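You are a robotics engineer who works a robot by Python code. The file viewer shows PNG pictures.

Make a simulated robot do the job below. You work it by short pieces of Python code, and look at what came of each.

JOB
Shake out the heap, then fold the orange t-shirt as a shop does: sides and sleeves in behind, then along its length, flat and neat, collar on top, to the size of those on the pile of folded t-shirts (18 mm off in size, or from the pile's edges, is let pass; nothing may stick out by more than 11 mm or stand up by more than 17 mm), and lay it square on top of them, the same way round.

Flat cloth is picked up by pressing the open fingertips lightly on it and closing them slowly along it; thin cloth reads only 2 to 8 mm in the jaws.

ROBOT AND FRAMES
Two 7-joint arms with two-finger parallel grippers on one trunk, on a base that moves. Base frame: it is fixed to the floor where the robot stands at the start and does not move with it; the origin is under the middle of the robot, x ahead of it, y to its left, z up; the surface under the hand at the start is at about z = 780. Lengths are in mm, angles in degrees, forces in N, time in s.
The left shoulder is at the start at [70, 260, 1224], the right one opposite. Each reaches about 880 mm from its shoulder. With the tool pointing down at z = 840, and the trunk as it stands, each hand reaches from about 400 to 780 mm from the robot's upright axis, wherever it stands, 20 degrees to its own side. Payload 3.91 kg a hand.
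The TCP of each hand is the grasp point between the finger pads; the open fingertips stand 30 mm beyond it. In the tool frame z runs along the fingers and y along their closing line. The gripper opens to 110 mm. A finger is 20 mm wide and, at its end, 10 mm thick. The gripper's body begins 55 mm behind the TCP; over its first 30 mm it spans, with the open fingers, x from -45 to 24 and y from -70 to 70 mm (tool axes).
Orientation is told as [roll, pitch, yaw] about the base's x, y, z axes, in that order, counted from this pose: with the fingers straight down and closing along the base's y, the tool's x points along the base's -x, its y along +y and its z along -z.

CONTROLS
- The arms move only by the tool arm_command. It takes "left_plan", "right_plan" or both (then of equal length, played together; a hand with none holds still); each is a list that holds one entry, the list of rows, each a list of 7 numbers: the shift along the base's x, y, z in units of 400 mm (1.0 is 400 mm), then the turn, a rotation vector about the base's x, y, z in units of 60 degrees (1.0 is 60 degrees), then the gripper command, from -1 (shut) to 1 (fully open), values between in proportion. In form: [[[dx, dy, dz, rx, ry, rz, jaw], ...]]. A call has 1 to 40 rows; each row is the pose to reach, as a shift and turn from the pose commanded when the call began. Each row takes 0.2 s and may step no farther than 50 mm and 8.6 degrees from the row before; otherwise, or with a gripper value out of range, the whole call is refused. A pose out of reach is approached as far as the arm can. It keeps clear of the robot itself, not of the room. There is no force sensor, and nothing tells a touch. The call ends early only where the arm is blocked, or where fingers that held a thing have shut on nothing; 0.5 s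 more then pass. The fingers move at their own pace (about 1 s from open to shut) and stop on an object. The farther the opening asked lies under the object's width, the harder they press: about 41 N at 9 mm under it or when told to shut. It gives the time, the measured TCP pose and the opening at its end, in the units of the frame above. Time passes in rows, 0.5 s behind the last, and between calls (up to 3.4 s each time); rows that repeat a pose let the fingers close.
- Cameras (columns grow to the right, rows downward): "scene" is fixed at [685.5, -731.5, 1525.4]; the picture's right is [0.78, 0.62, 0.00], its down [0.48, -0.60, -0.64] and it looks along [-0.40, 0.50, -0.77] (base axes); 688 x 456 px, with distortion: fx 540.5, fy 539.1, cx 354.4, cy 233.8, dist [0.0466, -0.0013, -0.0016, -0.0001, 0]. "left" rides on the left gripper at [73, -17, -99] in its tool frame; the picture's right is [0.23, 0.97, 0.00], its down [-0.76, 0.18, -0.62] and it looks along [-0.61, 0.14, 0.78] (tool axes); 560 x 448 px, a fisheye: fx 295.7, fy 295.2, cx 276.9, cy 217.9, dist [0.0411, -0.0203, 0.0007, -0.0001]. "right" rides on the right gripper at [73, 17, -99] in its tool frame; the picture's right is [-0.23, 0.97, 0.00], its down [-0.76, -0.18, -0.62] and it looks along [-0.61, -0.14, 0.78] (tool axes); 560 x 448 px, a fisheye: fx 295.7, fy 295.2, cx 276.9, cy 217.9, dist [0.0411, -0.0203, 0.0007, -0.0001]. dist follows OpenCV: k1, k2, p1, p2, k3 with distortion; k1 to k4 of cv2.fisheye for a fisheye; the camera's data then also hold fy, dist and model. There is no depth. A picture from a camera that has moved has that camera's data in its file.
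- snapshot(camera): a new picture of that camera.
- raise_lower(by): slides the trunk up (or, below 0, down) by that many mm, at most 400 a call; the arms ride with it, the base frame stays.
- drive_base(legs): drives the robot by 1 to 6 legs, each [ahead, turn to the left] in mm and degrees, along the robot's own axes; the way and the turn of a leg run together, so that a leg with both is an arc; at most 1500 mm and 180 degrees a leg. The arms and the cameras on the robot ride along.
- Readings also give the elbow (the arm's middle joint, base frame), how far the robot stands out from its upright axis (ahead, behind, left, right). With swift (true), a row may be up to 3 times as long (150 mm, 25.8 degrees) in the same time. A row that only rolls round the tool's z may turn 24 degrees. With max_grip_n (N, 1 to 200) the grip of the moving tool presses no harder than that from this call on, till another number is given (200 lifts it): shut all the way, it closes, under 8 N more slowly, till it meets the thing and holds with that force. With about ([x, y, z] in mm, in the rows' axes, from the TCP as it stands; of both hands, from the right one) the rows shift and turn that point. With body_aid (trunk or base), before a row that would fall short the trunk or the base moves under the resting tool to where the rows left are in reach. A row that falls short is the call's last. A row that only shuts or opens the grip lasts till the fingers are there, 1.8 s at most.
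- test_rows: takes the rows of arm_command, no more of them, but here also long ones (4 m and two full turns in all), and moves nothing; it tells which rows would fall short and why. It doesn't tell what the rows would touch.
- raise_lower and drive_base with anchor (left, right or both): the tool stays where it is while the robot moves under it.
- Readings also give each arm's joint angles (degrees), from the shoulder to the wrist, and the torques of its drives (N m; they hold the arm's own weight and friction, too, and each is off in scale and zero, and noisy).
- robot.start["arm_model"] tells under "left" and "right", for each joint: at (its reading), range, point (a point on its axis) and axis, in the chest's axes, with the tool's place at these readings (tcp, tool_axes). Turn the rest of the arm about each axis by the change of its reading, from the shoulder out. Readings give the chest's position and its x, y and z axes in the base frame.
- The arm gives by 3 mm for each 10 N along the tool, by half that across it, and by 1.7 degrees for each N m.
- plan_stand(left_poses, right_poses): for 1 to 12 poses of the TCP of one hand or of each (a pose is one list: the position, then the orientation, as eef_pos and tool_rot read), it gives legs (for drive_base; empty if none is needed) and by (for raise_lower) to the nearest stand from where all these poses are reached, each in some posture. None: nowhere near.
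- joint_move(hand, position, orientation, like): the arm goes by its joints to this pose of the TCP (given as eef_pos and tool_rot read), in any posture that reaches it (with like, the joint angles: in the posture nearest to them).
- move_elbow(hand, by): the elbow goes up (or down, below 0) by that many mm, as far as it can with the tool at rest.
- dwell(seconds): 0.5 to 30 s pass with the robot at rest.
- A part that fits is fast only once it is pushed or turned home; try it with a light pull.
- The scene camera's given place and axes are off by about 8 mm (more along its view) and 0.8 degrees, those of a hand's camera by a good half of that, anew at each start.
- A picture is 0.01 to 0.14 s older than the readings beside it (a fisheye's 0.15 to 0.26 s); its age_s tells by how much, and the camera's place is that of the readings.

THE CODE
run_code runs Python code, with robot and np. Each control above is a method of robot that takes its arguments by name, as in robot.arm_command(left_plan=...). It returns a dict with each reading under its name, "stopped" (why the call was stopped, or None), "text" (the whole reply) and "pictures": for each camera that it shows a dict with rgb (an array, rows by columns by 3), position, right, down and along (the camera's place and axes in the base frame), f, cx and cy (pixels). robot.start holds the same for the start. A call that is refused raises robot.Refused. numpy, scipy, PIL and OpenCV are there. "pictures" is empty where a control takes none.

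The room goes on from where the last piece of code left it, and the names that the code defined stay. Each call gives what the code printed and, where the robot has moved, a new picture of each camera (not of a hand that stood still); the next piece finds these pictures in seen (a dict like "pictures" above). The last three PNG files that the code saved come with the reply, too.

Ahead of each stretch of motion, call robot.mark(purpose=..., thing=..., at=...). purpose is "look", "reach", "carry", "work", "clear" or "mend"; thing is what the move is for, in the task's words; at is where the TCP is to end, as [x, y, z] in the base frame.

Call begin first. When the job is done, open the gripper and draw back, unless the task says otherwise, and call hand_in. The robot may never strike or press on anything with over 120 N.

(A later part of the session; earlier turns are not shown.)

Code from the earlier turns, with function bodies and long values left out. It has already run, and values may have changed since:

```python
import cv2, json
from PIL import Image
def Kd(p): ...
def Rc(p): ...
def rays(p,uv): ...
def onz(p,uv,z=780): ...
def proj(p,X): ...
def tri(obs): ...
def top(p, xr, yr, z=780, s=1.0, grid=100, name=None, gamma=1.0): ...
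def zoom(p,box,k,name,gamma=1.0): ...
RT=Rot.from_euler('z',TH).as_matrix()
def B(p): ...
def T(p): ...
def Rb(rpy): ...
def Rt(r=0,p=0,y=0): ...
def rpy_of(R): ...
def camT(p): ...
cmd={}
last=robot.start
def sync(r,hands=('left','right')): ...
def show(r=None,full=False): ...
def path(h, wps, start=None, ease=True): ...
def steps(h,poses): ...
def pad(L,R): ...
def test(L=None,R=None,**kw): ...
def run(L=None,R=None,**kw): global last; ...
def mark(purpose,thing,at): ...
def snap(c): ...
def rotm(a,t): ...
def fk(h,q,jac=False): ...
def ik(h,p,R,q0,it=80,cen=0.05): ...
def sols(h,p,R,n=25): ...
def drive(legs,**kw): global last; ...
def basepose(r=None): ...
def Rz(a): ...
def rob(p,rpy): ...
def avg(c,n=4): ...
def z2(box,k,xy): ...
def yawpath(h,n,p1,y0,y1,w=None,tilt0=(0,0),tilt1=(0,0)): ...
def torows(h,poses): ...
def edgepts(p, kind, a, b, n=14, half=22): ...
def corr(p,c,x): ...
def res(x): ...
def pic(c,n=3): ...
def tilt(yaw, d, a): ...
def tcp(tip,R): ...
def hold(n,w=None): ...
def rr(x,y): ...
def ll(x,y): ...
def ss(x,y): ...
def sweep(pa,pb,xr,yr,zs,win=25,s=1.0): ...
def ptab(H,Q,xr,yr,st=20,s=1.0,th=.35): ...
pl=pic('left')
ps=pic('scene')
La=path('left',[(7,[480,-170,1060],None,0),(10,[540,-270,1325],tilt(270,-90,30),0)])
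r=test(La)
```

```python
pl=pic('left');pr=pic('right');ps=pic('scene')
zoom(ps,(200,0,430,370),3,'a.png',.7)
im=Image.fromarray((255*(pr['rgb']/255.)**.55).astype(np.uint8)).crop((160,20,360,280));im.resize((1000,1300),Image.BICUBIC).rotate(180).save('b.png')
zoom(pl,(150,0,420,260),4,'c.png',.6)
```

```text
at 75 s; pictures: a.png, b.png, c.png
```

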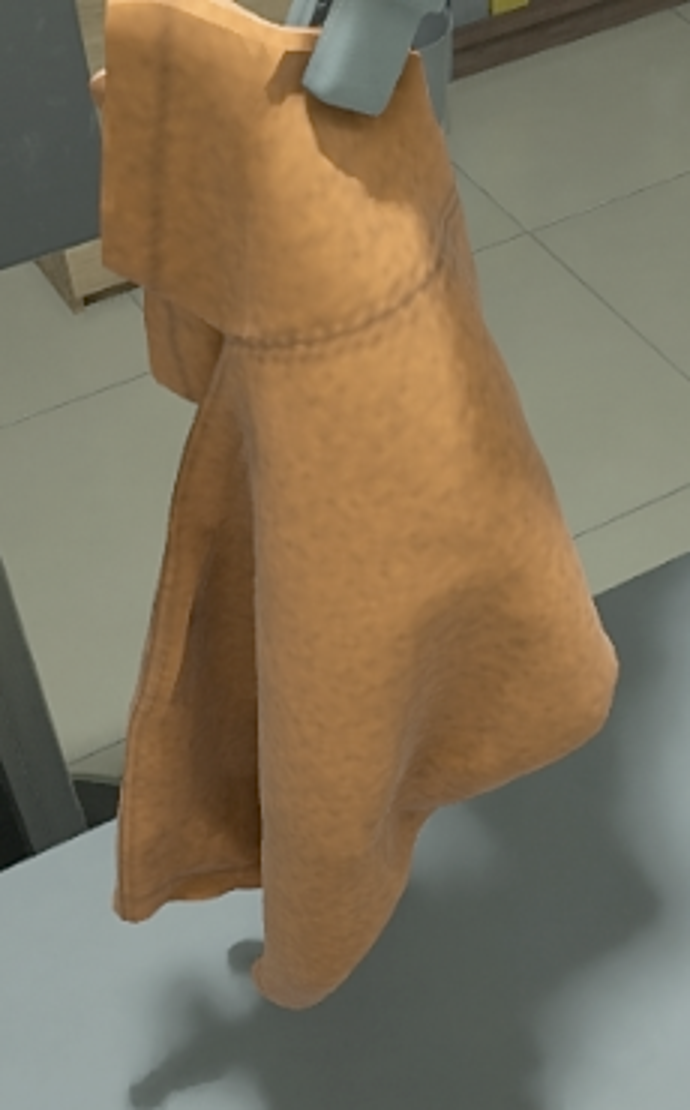

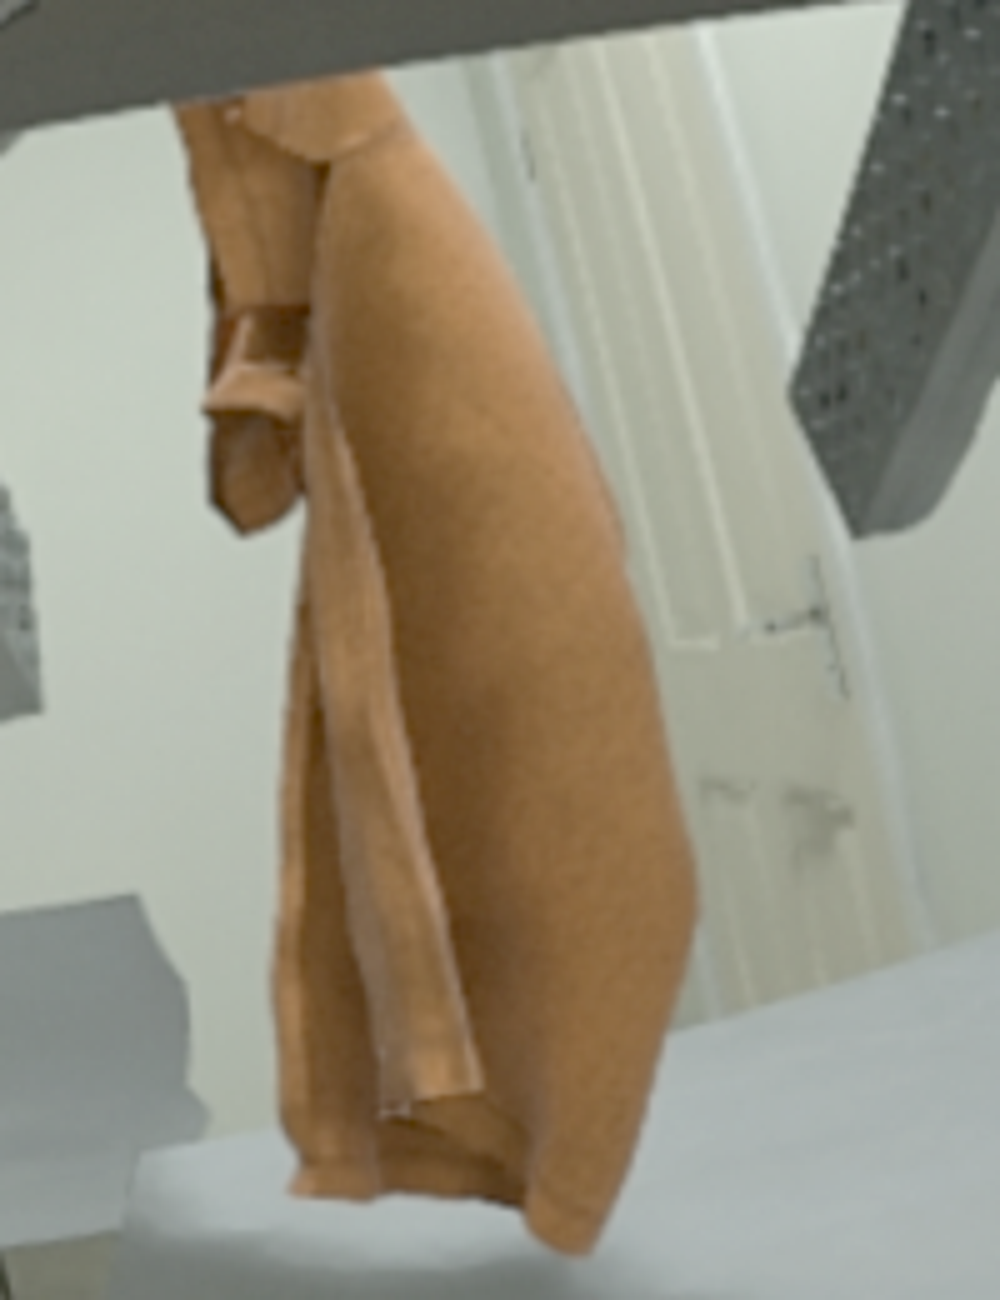

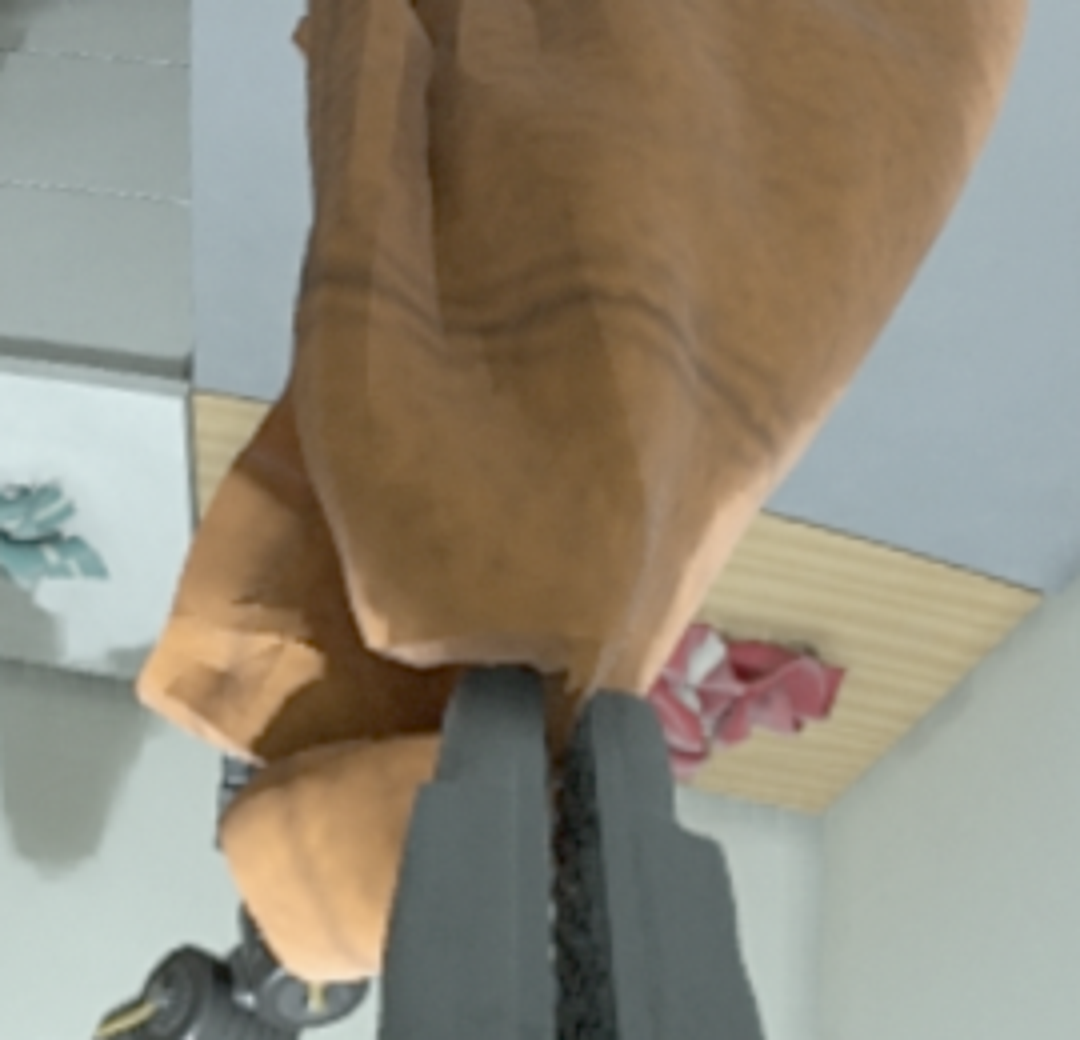

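```python
def rr(x,y): return z2((160,20),5,(999-x,1299-y))
def ss(x,y): return z2((200,0),3,(x,y))
def ll(x,y): return z2((150,0),4,(x,y))
print('L corner',tri([(pr,rr(385,1112)),(ps,ss(122,915))]),tri([(pr,rr(480,1085)),(ps,ss(122,915))]),tri([(pr,rr(290,1190)),(ps,ss(122,915))]))
print('fold',tri([(pr,rr(580,1250)),(ps,ss(295,1005))]),tri([(pr,rr(480,1085)),(ps,ss(255,975))]),tri([(pr,rr(385,1112)),(ps,ss(255,975))]))
print('R corner?',tri([(pr,rr(290,1190)),(pl,ll(295,40))]))
print('armpit',tri([(pr,rr(325,165)),(ps,ss(225,340))]))
print('sleeve2 corner',tri([(pr,rr(228,310)),(ps,ss(155,378))]))
print('sleeve1 corner',tri([(pr,rr(240,110)),(ps,ss(103,265))]),tri([(pr,rr(325,160)),(ps,ss(103,265))]))
print(pr['position'],pl['position'])
def side(p,axis,val,ar,zr,s=1.5,name=None,gamma=.6,grid=50):
    a=np.arange(ar[0],ar[1],1/s);z=np.arange(zr[1],zr[0],-1/s);A,Z=np.meshgrid(a,z)
    X=np.c_[A.ravel(),np.full(A.size,val),Z.ravel()] if axis=='v' else np.c_[np.full(A.size,val),A.ravel(),Z.ravel()]
    uv=proj(p,X).astype(np.float32);im=cv2.remap(np.ascontiguousarray(p['rgb']),uv[:,0].reshape(A.shape),uv[:,1].reshape(A.shape),cv2.INTER_CUBIC)
    im=(255*(im/255.)**gamma).astype(np.uint8);ov=im.copy()
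    for t in range(int(np.ceil(ar[0]/grid))*grid,ar[1],grid): cv2.line(ov,(int((t-ar[0])*s),0),(int((t-ar[0])*s),im.shape[0]),(255,255,255))
    for t in range(int(np.ceil(zr[0]/grid))*grid,zr[1],grid): cv2.line(ov,(0,int((zr[1]-t)*s)),(im.shape[1],int((zr[1]-t)*s)),(255,255,255))
    im=cv2.addWeighted(im,.75,ov,.25,0)
    for t in range(int(np.ceil(ar[0]/grid))*grid,ar[1],grid): cv2.putText(im,str(t),(int((t-ar[0])*s)+2,12),0,.4,(255,255,0))
    for t in range(int(np.ceil(zr[0]/grid))*grid,zr[1],grid): cv2.putText(im,str(t),(2,int((zr[1]-t)*s)-2),0,.4,(255,255,0))
    if name: Image.fromarray(im).save(name)
    return im
side(pr,'v',-320,(380,720),(780,1350),2,'a.png');side(ps,'u',520,(-450,-100),(780,1350),2,'b.png');
```

```text
L corner (array([ 494.13051912, -386.11796144,  944.45673144]), [6.6, 6.6]) (array([ 511.75500363, -389.83345106,  953.10483444]), [3.5, 3.5]) (array([ 470.57548687, -382.1950843 ,  922.41342028]), [14.1, 14.1])
fold (array([ 538.16933625, -332.88178391,  871.27778078]), [0.3, 0.3]) (array([ 531.14545153, -346.59530619,  929.15682272]), [15.2, 15.2]) (array([ 512.4296298 , -342.75631473,  920.19633799]), [27.0, 27.0])
R corner? (array([ 443.39264592, -401.94599463,  941.35083566]), [17.3, 17.3])
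armpit (array([ 534.60316622, -317.44397738, 1232.29592419]), [0.9, 0.9])
sleeve2 corner (array([ 491.81204893, -324.69459303, 1189.2854347 ]), [3.6, 3.6])
sleeve1 corner (array([ 508.42477379, -339.18531898, 1248.89660292]), [1.7, 1.7]) (array([ 523.02350596, -337.72249907, 1240.57678779]), [17.3, 17.3])
[ 481.27356461 -781.89396275 1068.56524587] [ 518.77190128 -148.44045324 1376.37954605]
at 75 s; pictures: a.png, b.png
```

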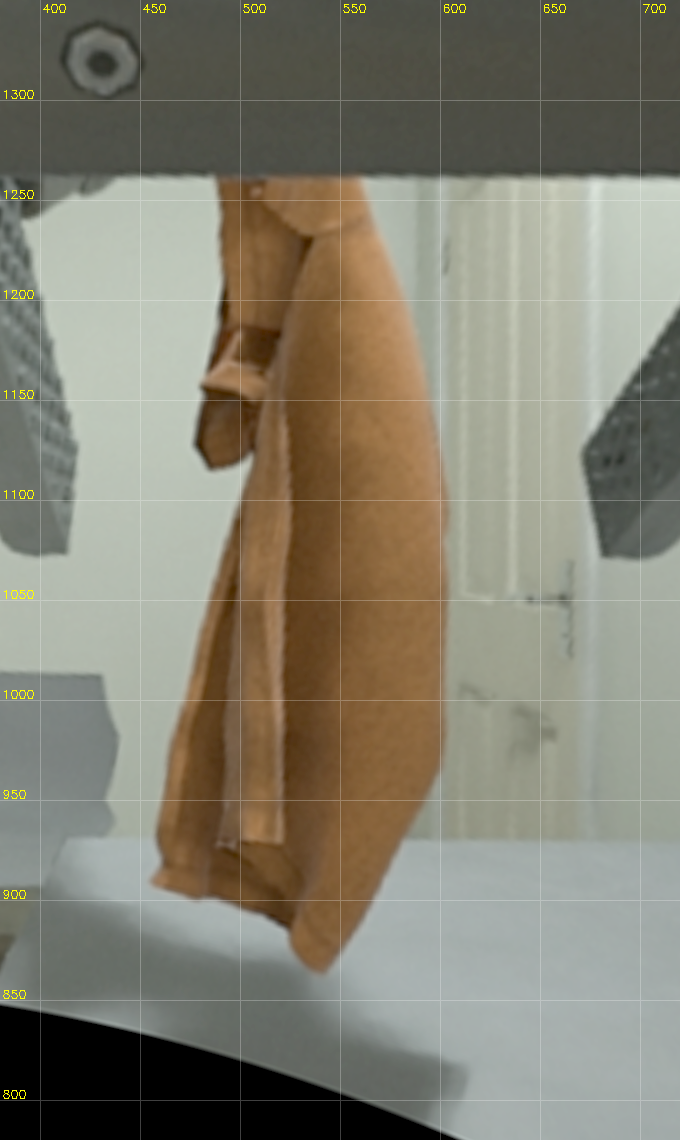

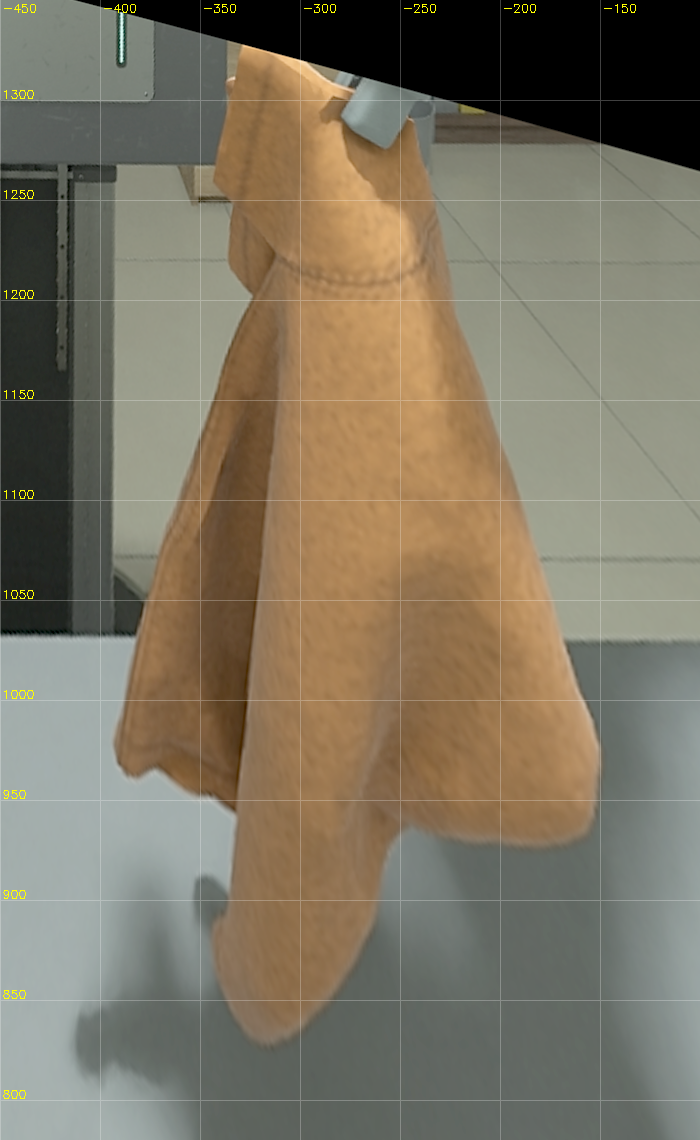

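```python
def chest(r=None):
    r=r or last;return T(r['chest position']),RT.T@np.array(r['chest axes']).T
def ikT(h,p,R,q0=None,ch=None,**k):
    c,M=ch or chest();q,e,mg,pt=ik(h,M.T@(np.array(p,float)-c),M.T@R,last[h+'_joint angles'] if q0 is None else q0,**k);return q,e,mg,pt@M.T+c
def solsT(h,p,R,ch=None,n=25):
    c,M=ch or chest()
    for q,mg,el in sols(h,M.T@(np.array(p,float)-c),M.T@R,n): print('   ',np.round(q),round(mg),np.round(M@el+c))
def fkT(h,q):
    c,M=chest();x,R,pt=fk(h,q);return M@x+c,M@R,pt@M.T+c
def Rax(z,x):
    z=np.array(z,float);z/=np.linalg.norm(z);x=np.array(x,float);x-=z*(x@z);x/=np.linalg.norm(x);return np.c_[x,np.cross(z,x),z]
for nm,p,R in(('look',[440,-600,1020],tilt(90,90,70)),('grasp',[460,-330,925],tilt(90,90,75)),('up cam above',[480,-500,1330],Rax([0,1,-.2],[0,0,1])),('up cam below',[480,-500,1330],Rax([0,1,-.2],[0,0,-1])),
    ('start lay',[370,-570,1250],Rax([0,1,-.2],[0,0,1])),('end lay',[810,-570,815],Rax([.4,.7,-.6],[1,0,0]))):
    print(nm);solsT('right',p,R)
```

```text
look
    [ 29.  63. -32. 131. -47.  22.  60.] 13 [  252. -1002.  1073.]
    [ 54.  71. -70. 131. -28.  23.  60.] 13 [  267. -1021.  1146.]
    [-61. 128.  12. 131.  24.  23.  61.] 5 [ 362. -968. 1313.]
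grasp
    [ 48.  27. -81. 113. -20.  -5.  52.] 31 [ 405. -816.  993.]
    [  69.   24. -113.  113.    8.   -4.   60.] 31 [ 469. -803. 1085.]
up cam above
    [ 93.  51. -56. 127. -33.  23. -71.] 17 [ 395. -953. 1254.]
    [-36. 132.  45. 127.  19.  23. -67.] 15 [ 317. -940. 1428.]
up cam below
    [ 82.  45. -37. 127. -48.  22. 108.] 17 [ 423. -926. 1212.]
    [ 98.  53. -65. 127. -27.  23. 110.] 17 [ 384. -960. 1274.]
    [-37. 132.  46. 127.  18.  23. 113.] 15 [ 317. -941. 1427.]
start lay
end lay
    [ 67.  20. -92.  39. -24.  28. -52.] 37 [ 478. -772. 1079.]
    [ 68.  -9.  88.  25.  47. -58.  99.] 14 [ 494. -648. 1084.]
    [  55.    4.   26.   16.  -52.  -46. -145.] 14 [ 465. -714. 1031.]
at 75 s; pictures: none, as the robot has not moved
```

```python
print('sleeve2 top',tri([(pl,ll(143,692)),(ps,ss(93,85))]),tri([(pl,ll(143,692)),(pr,rr(178,105))]),tri([(pl,ll(143,692)),(ps,ss(155,378))]),tri([(pl,ll(143,692)),(pr,rr(228,310))]))
RA=Rax([.3,.9,-.25],[0,0,-1])
for nm,p,R in(('A',[455,-470,1235],RA),('G',[495,-320,1205],RA),('hang',[560,-480,1335],RA)):
    print(nm);solsT('right',p,R)
def sweepq(h,q1,n=10):
    q0=np.array(last[h+'_joint angles'])
    for s in np.linspace(0,1,n+1):
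        x,R,pt=fkT(h,q0+(np.array(q1)-q0)*s);print(round(s,1),'tcp',np.round(x),'z',np.round(R[:,2],2),'elbow',np.round(pt[3]),'wrist',np.round(pt[5]))
qA=ikT('right',[455,-470,1235],RA,[85,50,-60,130,-30,20,90],cen=.02)[0];print(np.round(qA));sweepq('right',qA)
```

```text
sleeve2 top (array([ 477.99499998, -322.85483511, 1284.51832217]), [0.4, 0.4]) (array([ 485.14124859, -311.01398623, 1277.58949893]), [13.3, 13.3]) (array([ 495.57742633, -343.37370395, 1243.67649011]), [36.7, 36.7]) (array([ 460.74385832, -511.27682674, 1161.5372312 ]), [36.1, 36.1])
A
G
    [ 95.  23. -82. 131. -29. -32. 112.] 13 [ 500. -791. 1262.]
hang
    [ 96.  43. -55. 121. -46.   6. 112.] 23 [ 429. -915. 1273.]
    [-40. 136.  55. 122.   3.   8. 120.] 11 [ 341. -915. 1437.]
[ 94.  50. -68. 144. -35. -15. 119.]
0.0 tcp [ 499. -659. 1090.] z [ 0.    0.91 -0.42] elbow [  285. -1015.  1301.] wrist [ 499. -831. 1170.]
0.1 tcp [ 508. -696. 1107.] z [ 0.19  0.88 -0.44] elbow [  236. -1032.  1300.] wrist [ 473. -864. 1190.]
0.2 tcp [ 512. -721. 1120.] z [ 0.33  0.85 -0.4 ] elbow [  197. -1043.  1280.] wrist [ 448. -882. 1197.]
0.3 tcp [ 515. -729. 1130.] z [ 0.44  0.83 -0.34] elbow [  174. -1049.  1247.] wrist [ 431. -886. 1196.]
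0.4 tcp [ 521. -719. 1140.] z [ 0.5   0.82 -0.27] elbow [  172. -1050.  1209.] wrist [ 425. -875. 1192.]
0.5 tcp [ 527. -694. 1153.] z [ 0.53  0.83 -0.2 ] elbow [  190. -1045.  1173.] wrist [ 427. -851. 1192.]
0.6 tcp [ 531. -655. 1171.] z [ 0.51  0.85 -0.15] elbow [  226. -1034.  1150.] wrist [ 434. -816. 1199.]
0.7 tcp [ 530. -607. 1193.] z [ 0.47  0.88 -0.12] elbow [  274. -1018.  1144.] wrist [ 441. -774. 1216.]
0.8 tcp [ 519. -558. 1216.] z [ 0.42  0.9  -0.13] elbow [ 325. -998. 1161.] wrist [ 440. -729. 1240.]
0.9 tcp [ 502. -511. 1234.] z [ 0.37  0.91 -0.17] elbow [ 371. -973. 1199.] wrist [ 432. -685. 1266.]
1.0 tcp [ 483. -474. 1245.] z [ 0.36  0.9  -0.24] elbow [ 404. -944. 1257.] wrist [ 415. -646. 1290.]
at 75 s; pictures: none, as the robot has not moved
```

```python
def jmove(h,p,R,like):
    global last
    last=robot.joint_move(hand=h,position=[float(x) for x in B(p)],orientation=[float(x) for x in rpy_of(RT@R)],like=[float(x) for x in like]);sync(last,[h]);return last
RA=Rax([.05,.95,-.3],[0,0,-1]);pA=[540,-480,1240]
qA,e,mg,_=ikT('right',pA,RA,[85,50,-60,130,-30,20,90],cen=.02);print(np.round(qA),e,mg);sweepq('right',qA,5)
tip=cmd['left'][0]+25*cmd['left'][1][:,2];Rn=Rz(45)@cmd['left'][1]
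La=path('left',[(12,tip+[15,0,0]-25*Rn[:,2],Rn,0)])
r=test(La)
if 'short' not in r['text'] and e<1:
    mark('work','turn the hanging t-shirt',La[-1][0]);run(La)
    mark('reach','right sleeve of the orange t-shirt',pA);jmove('right',pA,RA,qA);show()
```

```text
[ 87.  47. -64. 121. -37.  18.  96.] 1.4452740240219539e-13 23.197039920079263
0.0 tcp [ 499. -659. 1090.] z [ 0.    0.91 -0.42] elbow [  285. -1015.  1301.] wrist [ 499. -831. 1170.]
0.2 tcp [ 517. -739. 1119.] z [ 0.3   0.87 -0.39] elbow [  197. -1044.  1276.] wrist [ 460. -904. 1193.]
0.4 tcp [ 531. -752. 1132.] z [ 0.44  0.87 -0.24] elbow [  171. -1049.  1199.] wrist [ 448. -917. 1178.]
0.6 tcp [ 555. -694. 1154.] z [ 0.39  0.92 -0.11] elbow [  226. -1031.  1134.] wrist [ 482. -868. 1174.]
0.8 tcp [ 564. -587. 1199.] z [ 0.21  0.97 -0.1 ] elbow [ 330. -989. 1137.] wrist [ 524. -772. 1218.]
1.0 tcp [ 540. -480. 1240.] z [ 0.05  0.95 -0.3 ] elbow [ 420. -929. 1225.] wrist [ 531. -661. 1297.]
left 12 max step (np.float64(0.9), np.float64(5.6))
every row is in reach
left pos [ 546.5 -273.  1325.3] rpy [ -0.1 -29.8 -44.8] w 4.0 | cmd [ 546.2 -273.7 1325. ] q [141.1, 34.2, -94.1, 110.7, -70.4, 30.1, 135.5] elbow [ 355.   34. 1480.]
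right pos [ 540.  -479.6 1239.8] rpy [ -0.6 -72.4  87.5] w 81.1 | cmd [ 540.  -479.6 1239.8] q [98.6, 49.0, -81.3, 121.2, -24.7, 18.5, 97.7] elbow [ 408. -940. 1269.]
t 83.3 stopped None base [  70.9 -412.2] -0.5 chest z 1223.8
at 83 s; pictures: scene, right, left
```

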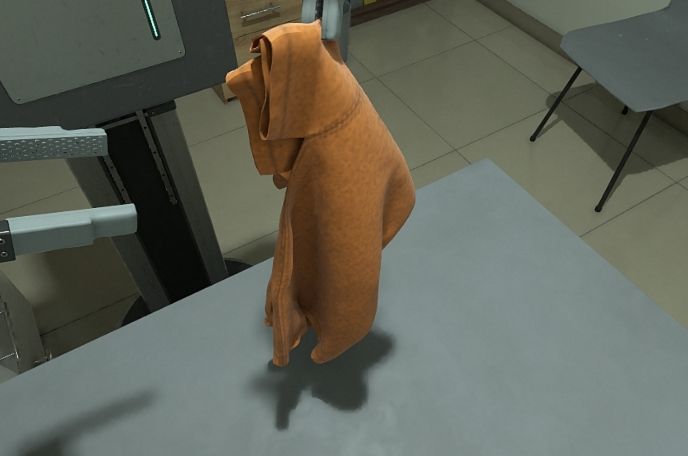

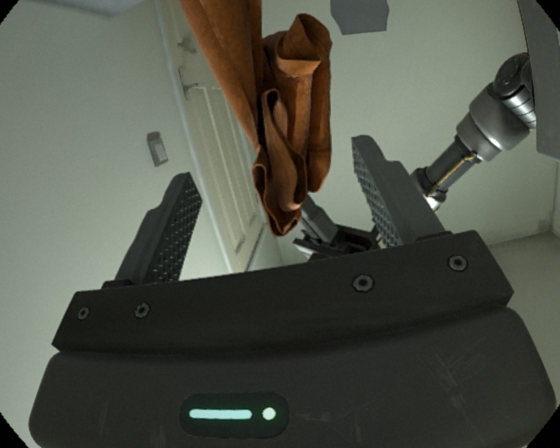

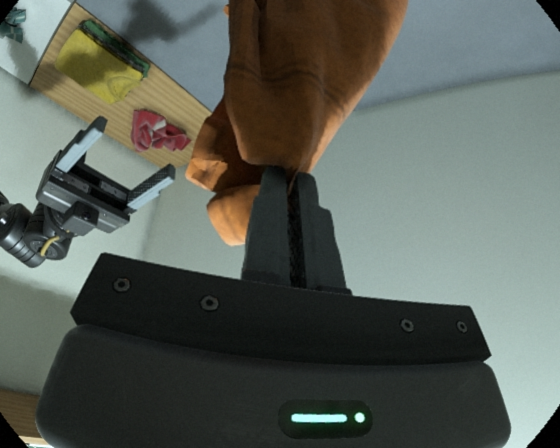

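```python
pl=pic('left');pr=pic('right');ps=pic('scene')
zoom(ps,(210,0,380,210),5,'a.png',.7)
im=Image.fromarray((255*(pr['rgb']/255.)**.5).astype(np.uint8)).crop((210,0,360,250));im.resize((750,1250),Image.BICUBIC).rotate(180).save('b.png')
```

```text
at 83 s; pictures: a.png, b.png
```

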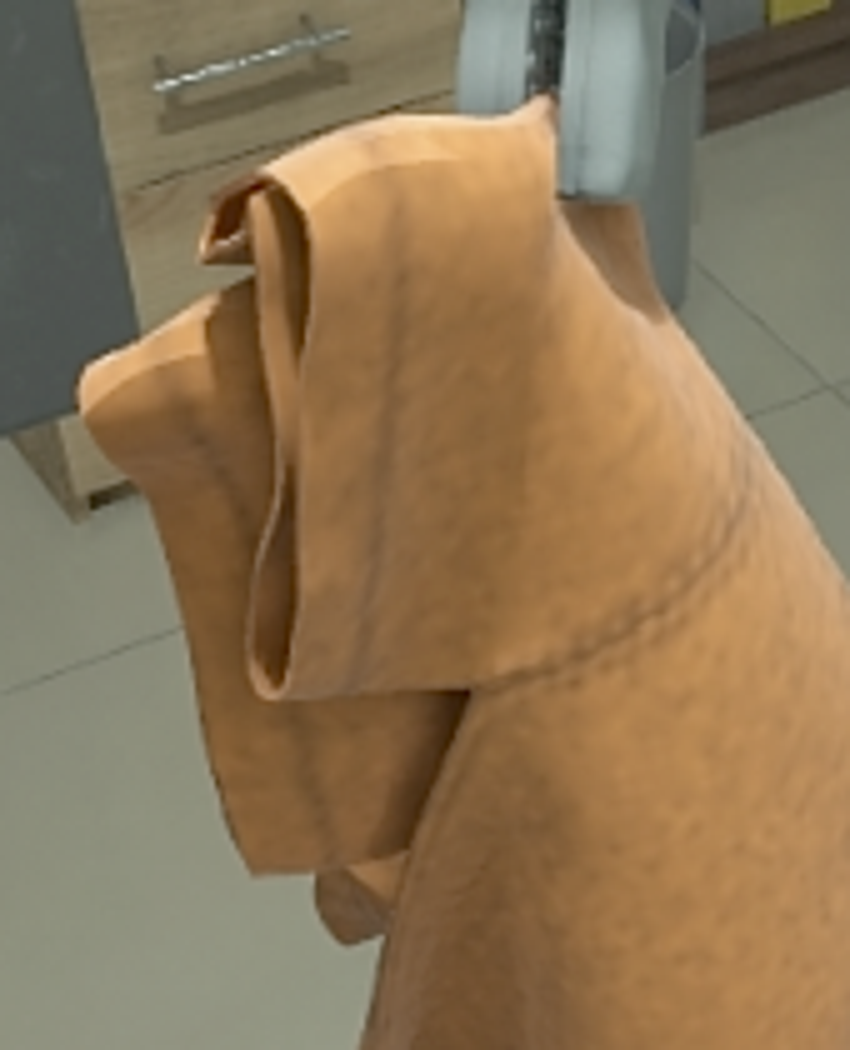

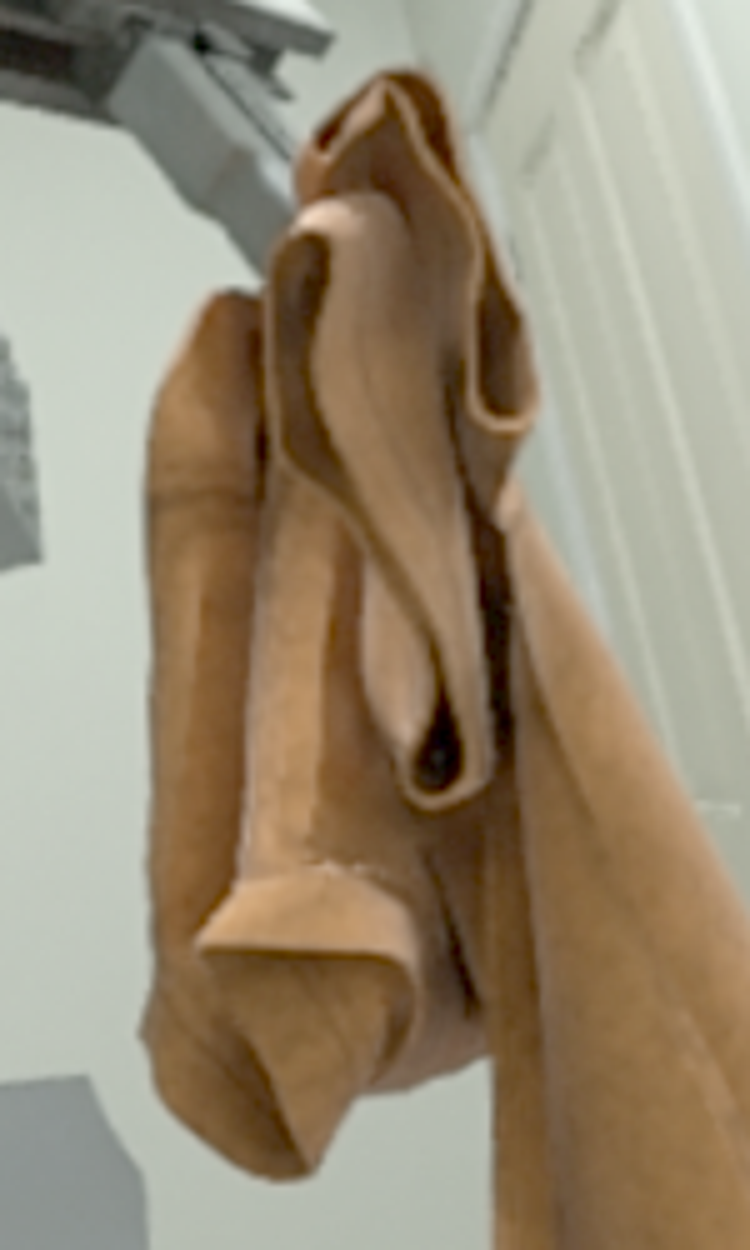

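```python
def rr(x,y): return z2((210,0),5,(749-x,1249-y))
def ss(x,y): return z2((210,0),5,(x,y))
for nm,a,b in(('R top',(300,230),(82,385)),('R bottom',(430,805),(252,875)),('R mid',(330,490),(150,490)),('L bottom',(497,428),(272,698)),('L top',(400,72),(265,177)),('L top back',(315,165),(205,258)),('collar',(200,943),(318,890)),('collar2',(310,1170),(345,943)),('armpit',(510,490),(472,690))):
    print(nm,tri([(pr,rr(*a)),(ps,ss(*b))]))
print(tri([(pr,rr(300,230)),(ps,ss(82,385)),(pl,(186,173))]))
```

```text
R top (array([ 543.54628537, -354.30448393, 1285.96660132]), [1.3, 1.3])
R bottom (array([ 545.97101424, -344.71291769, 1184.44449676]), [0.0, 0.0])
R mid (array([ 535.49590046, -343.05086735, 1248.47989626]), [9.6, 9.6])
L bottom (array([ 572.51809059, -344.75445481, 1245.14176449]), [0.5, 0.5])
L top (array([ 571.81655257, -331.33682102, 1324.54527497]), [2.8, 2.8])
L top back (array([ 551.39358466, -335.01055056, 1304.76318769]), [1.1, 1.1])
collar (array([ 511.92054996, -323.17840474, 1157.84559753]), [12.7, 12.7])
collar2 (array([ 511.68044594, -316.78015624, 1120.31430084]), [1.4, 1.4])
armpit (array([ 579.15046519, -313.7944593 , 1237.65960816]), [0.6, 0.6])
(array([ 542.5622244 , -354.62660294, 1285.28895958]), [1.8, 1.3, 1.2])
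at 83 s; pictures: none, as the robot has not moved
```

```python
RG=Rax([.12,.95,-.28],[0,0,-1]);g=tcp([538,-332,1266],RG)
Rp=path('right',[(6,g-55*RG[:,2],RG,34),(5,g,None,34)])
r=test(None,Rp)
if 'short' not in r['text']:
    mark('reach','right sleeve of the orange t-shirt',g);run(None,Rp);show()
    pr=pic('right');ps=pic('scene');pl=pic('left')
    zoom(ps,(160,0,380,210),4,'a.png',.7);zoom(pr,(180,60,380,260),5,'b.png',.5);zoom(pl,(100,80,330,280),4,'c.png',.6)
```

```text
right 11 max step (np.float64(19.1), np.float64(1.0))
every row is in reach
left pos [ 546.6 -272.7 1325.2] rpy [ -0.2 -29.8 -44.8] w 4.0 | cmd [ 546.2 -273.7 1325. ] q [141.1, 34.2, -94.1, 110.8, -70.4, 30.0, 135.6] elbow [ 355.   34. 1480.]
right pos [ 534.7 -360.8 1274.1] rpy [  0.3 -74.   82.5] w 33.8 | cmd [ 534.4 -360.6 1274.4] q [103.2, 31.3, -81.3, 119.1, -24.8, 0.9, 108.0] elbow [ 470. -844. 1307.]
t 85.9 stopped None base [  70.9 -412.2] -0.5 chest z 1224.3
at 86 s; pictures: scene, right, a.png, b.png, c.png
```

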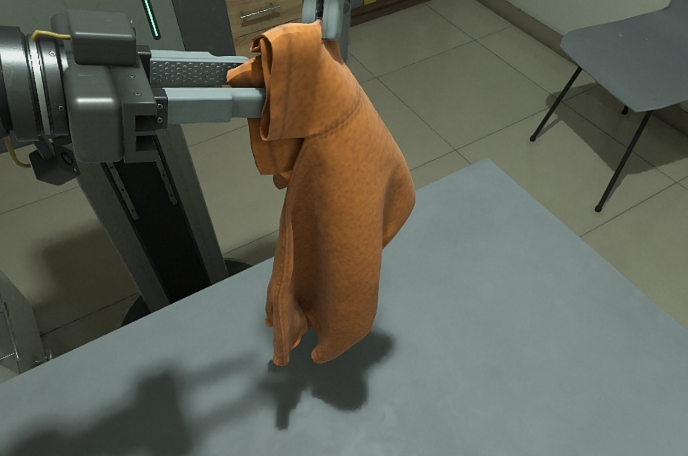

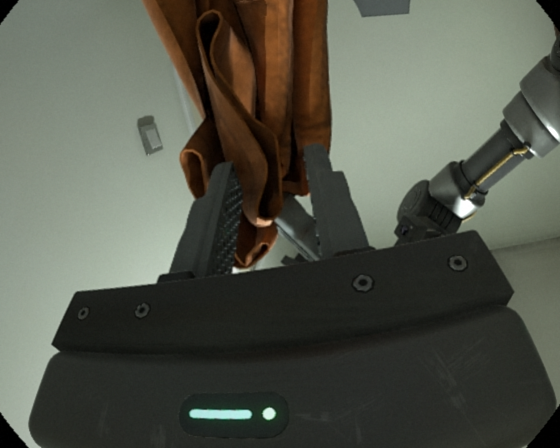

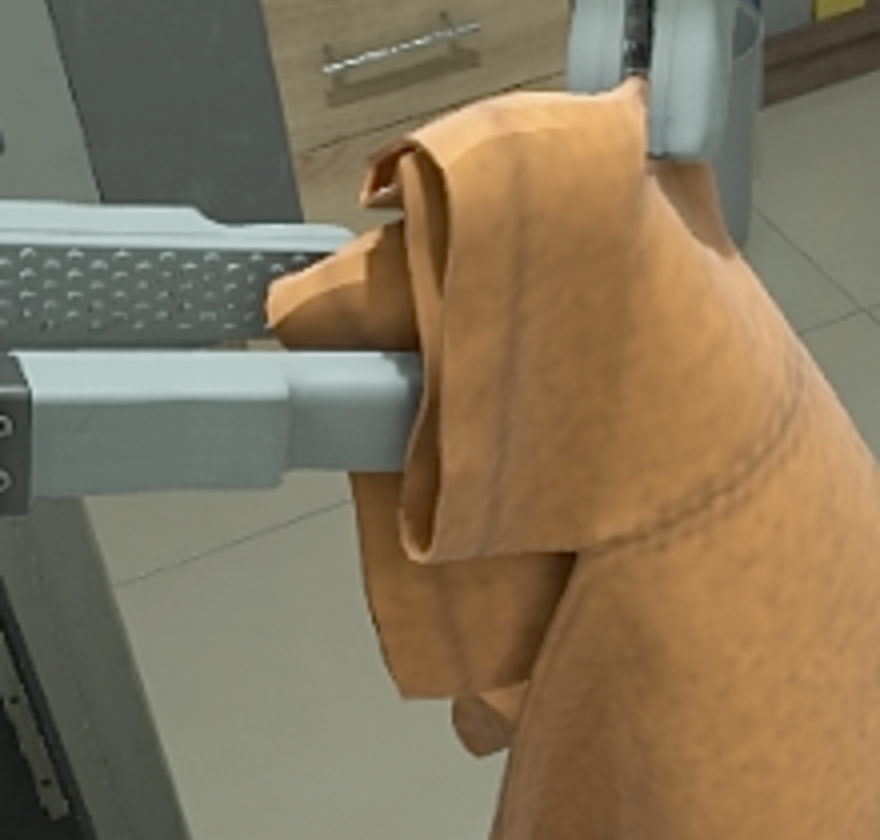

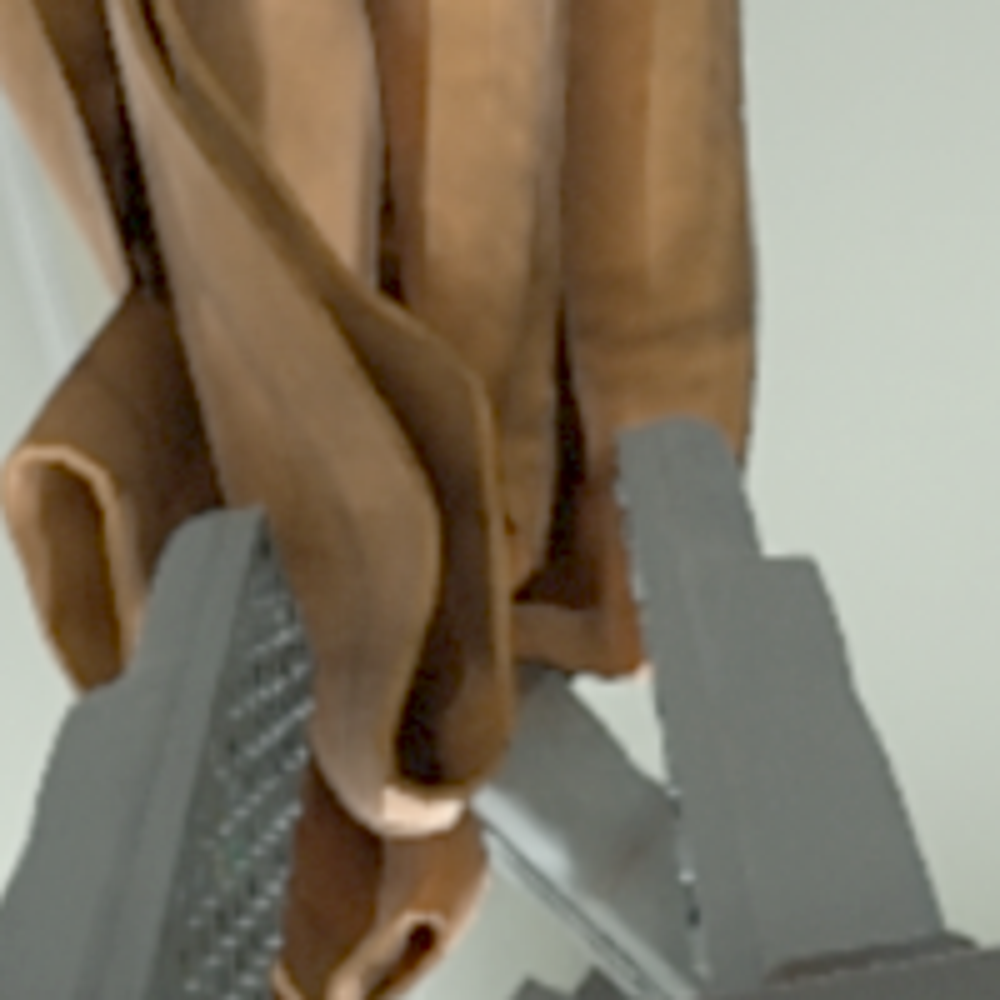

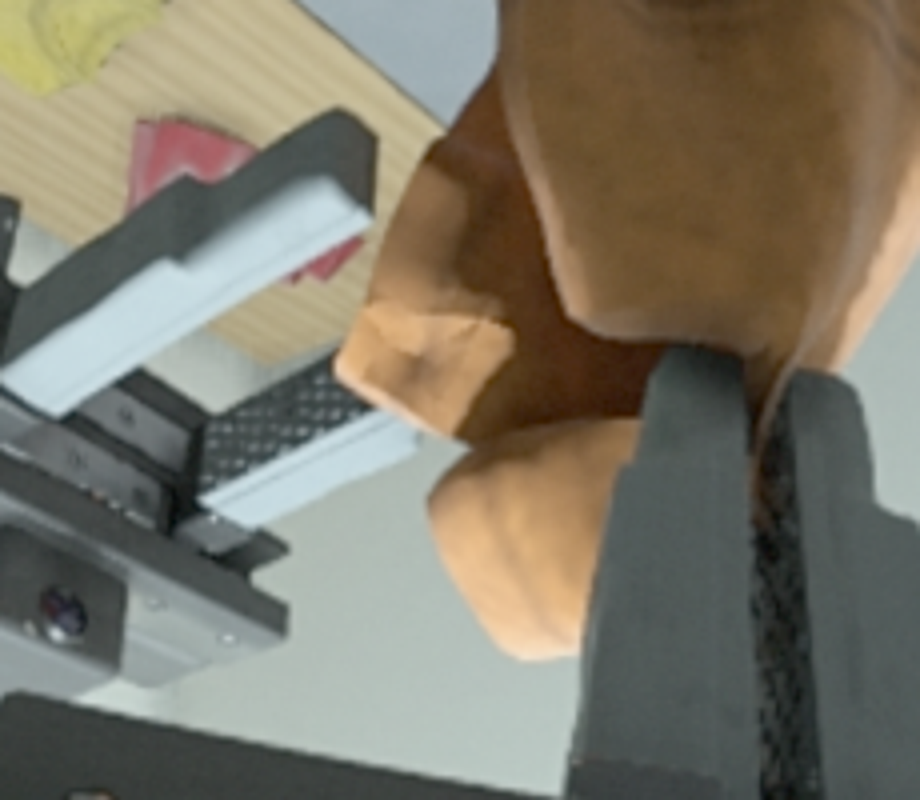

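```python
g2=g+7*RG[:,2]+[3,0,0]
Rc_=path('right',[(1,g2,None,34),hold(4,0),hold(1)])
mark('reach','right sleeve of the orange t-shirt',g2);run(None,Rc_);show()
La=path('left',[hold(3,40),(5,cmd['left'][0]-70*cmd['left'][1][:,2]+[0,30,0],None,50),(12,[570,-90,1230],tilt(270,-90,55),50)])
Rp=path('right',[hold(5),(15,[570,-400,1400],Rax([.12,.9,-.42],[0,0,-1]),0)])
r=test(La,Rp)
```

```text
left pos [ 546.5 -272.6 1325.2] rpy [ -0.2 -29.8 -44.8] w 4.0 | cmd [ 546.2 -273.7 1325. ] q [141.1, 34.2, -94.1, 110.8, -70.4, 30.0, 135.6] elbow [ 355.   34. 1480.]
right pos [ 538.1 -353.9 1272.5] rpy [  0.3 -74.   82.5] w 2.5 | cmd [ 538.2 -353.9 1272.5] q [102.9, 30.1, -81.3, 118.0, -24.8, 0.7, 107.5] elbow [ 473. -838. 1305.]
t 92.7 stopped None base [  70.9 -412.2] -0.5 chest z 1224.3
left 20 max step (np.float64(24.4), np.float64(6.3))
right 20 max step (np.float64(13.9), np.float64(0.9))
every row is in reach
at 93 s; pictures: scene, right
```

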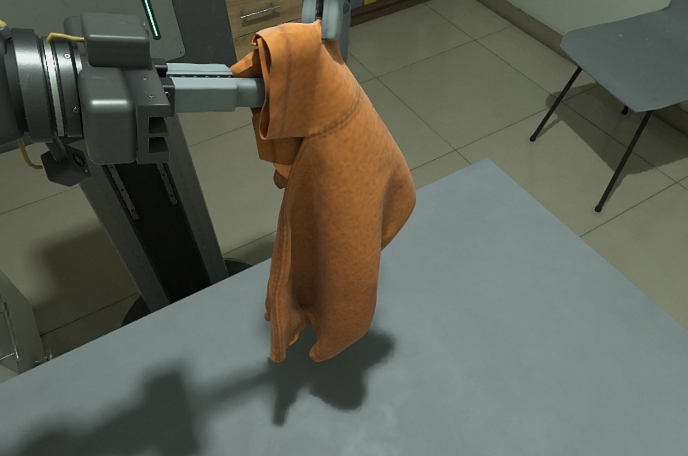

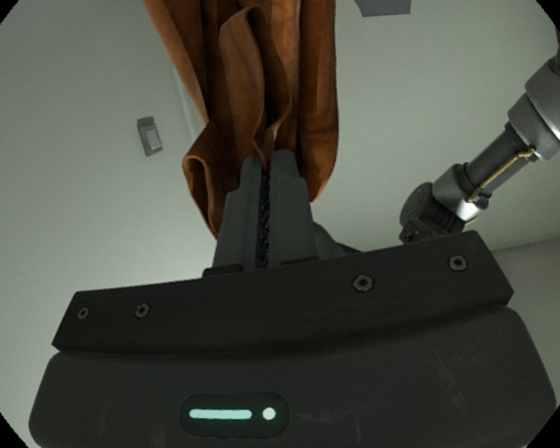

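```python
La=path('left',[hold(3,40),(5,cmd['left'][0]-70*cmd['left'][1][:,2]+[0,30,0],None,50),(14,[570,-110,1130],tilt(270,-90,55),50)])
r=test(La,Rp)
if 'short' not in r['text']:
    mark('work','shake out the orange t-shirt',Rp[-1][0]);run(La,Rp);show()
```

```text
left 22 max step (np.float64(29.3), np.float64(5.4))
right 22 max step (np.float64(13.9), np.float64(0.9))
every row is in reach
left pos [ 570.3 -109.2 1130.1] rpy [ -0.5 -55.  -89.4] w 50.0 | cmd [ 570. -110. 1130.] q [117.0, 66.3, -114.4, 103.9, -40.8, 49.1, 62.1] elbow [ 312.  182. 1293.]
right pos [ 570.7 -400.1 1399.7] rpy [  0.  -65.3  82.6] w 2.5 | cmd [ 570. -400. 1400.] q [120.2, 30.0, -78.8, 98.9, -37.8, 26.4, 112.3] elbow [ 434. -837. 1402.]
t 98.4 stopped None base [  70.9 -412.2] -0.5 chest z 1223.9
at 99 s; pictures: scene, right, left
```

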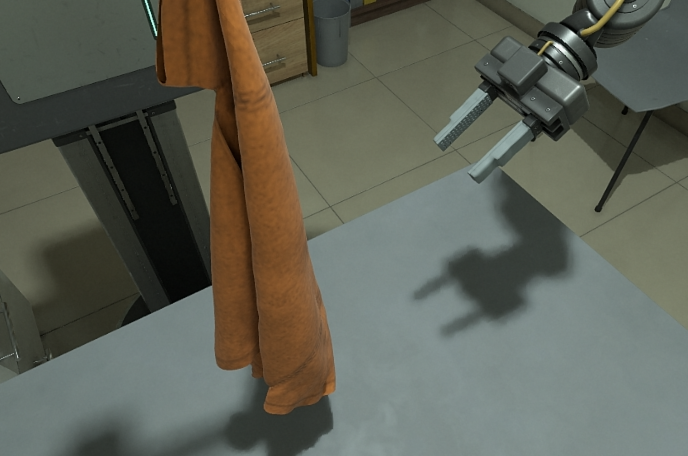

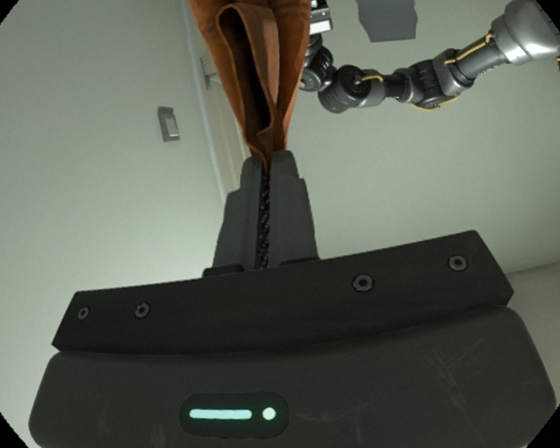

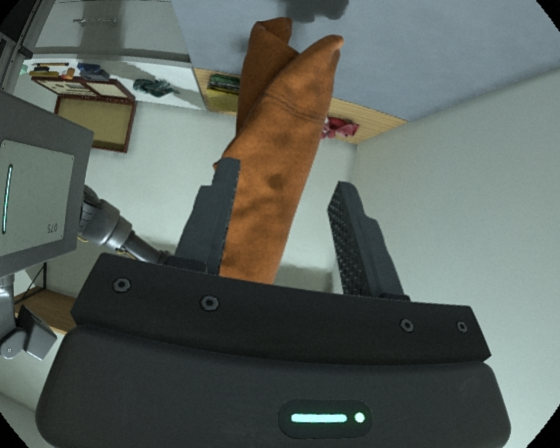

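```python
pl=pic('left');pr=pic('right');ps=pic('scene')
zoom(ps,(190,220,370,440),5,'a.png',.7)
im=Image.fromarray((255*(pl['rgb']/255.)**.6).astype(np.uint8)).crop((190,0,370,200));im.resize((900,1000),Image.BICUBIC).rotate(180).save('b.png')
zoom(ps,(130,0,370,440),3,'c.png',.7)
```

```text
at 99 s; pictures: a.png, b.png, c.png
```

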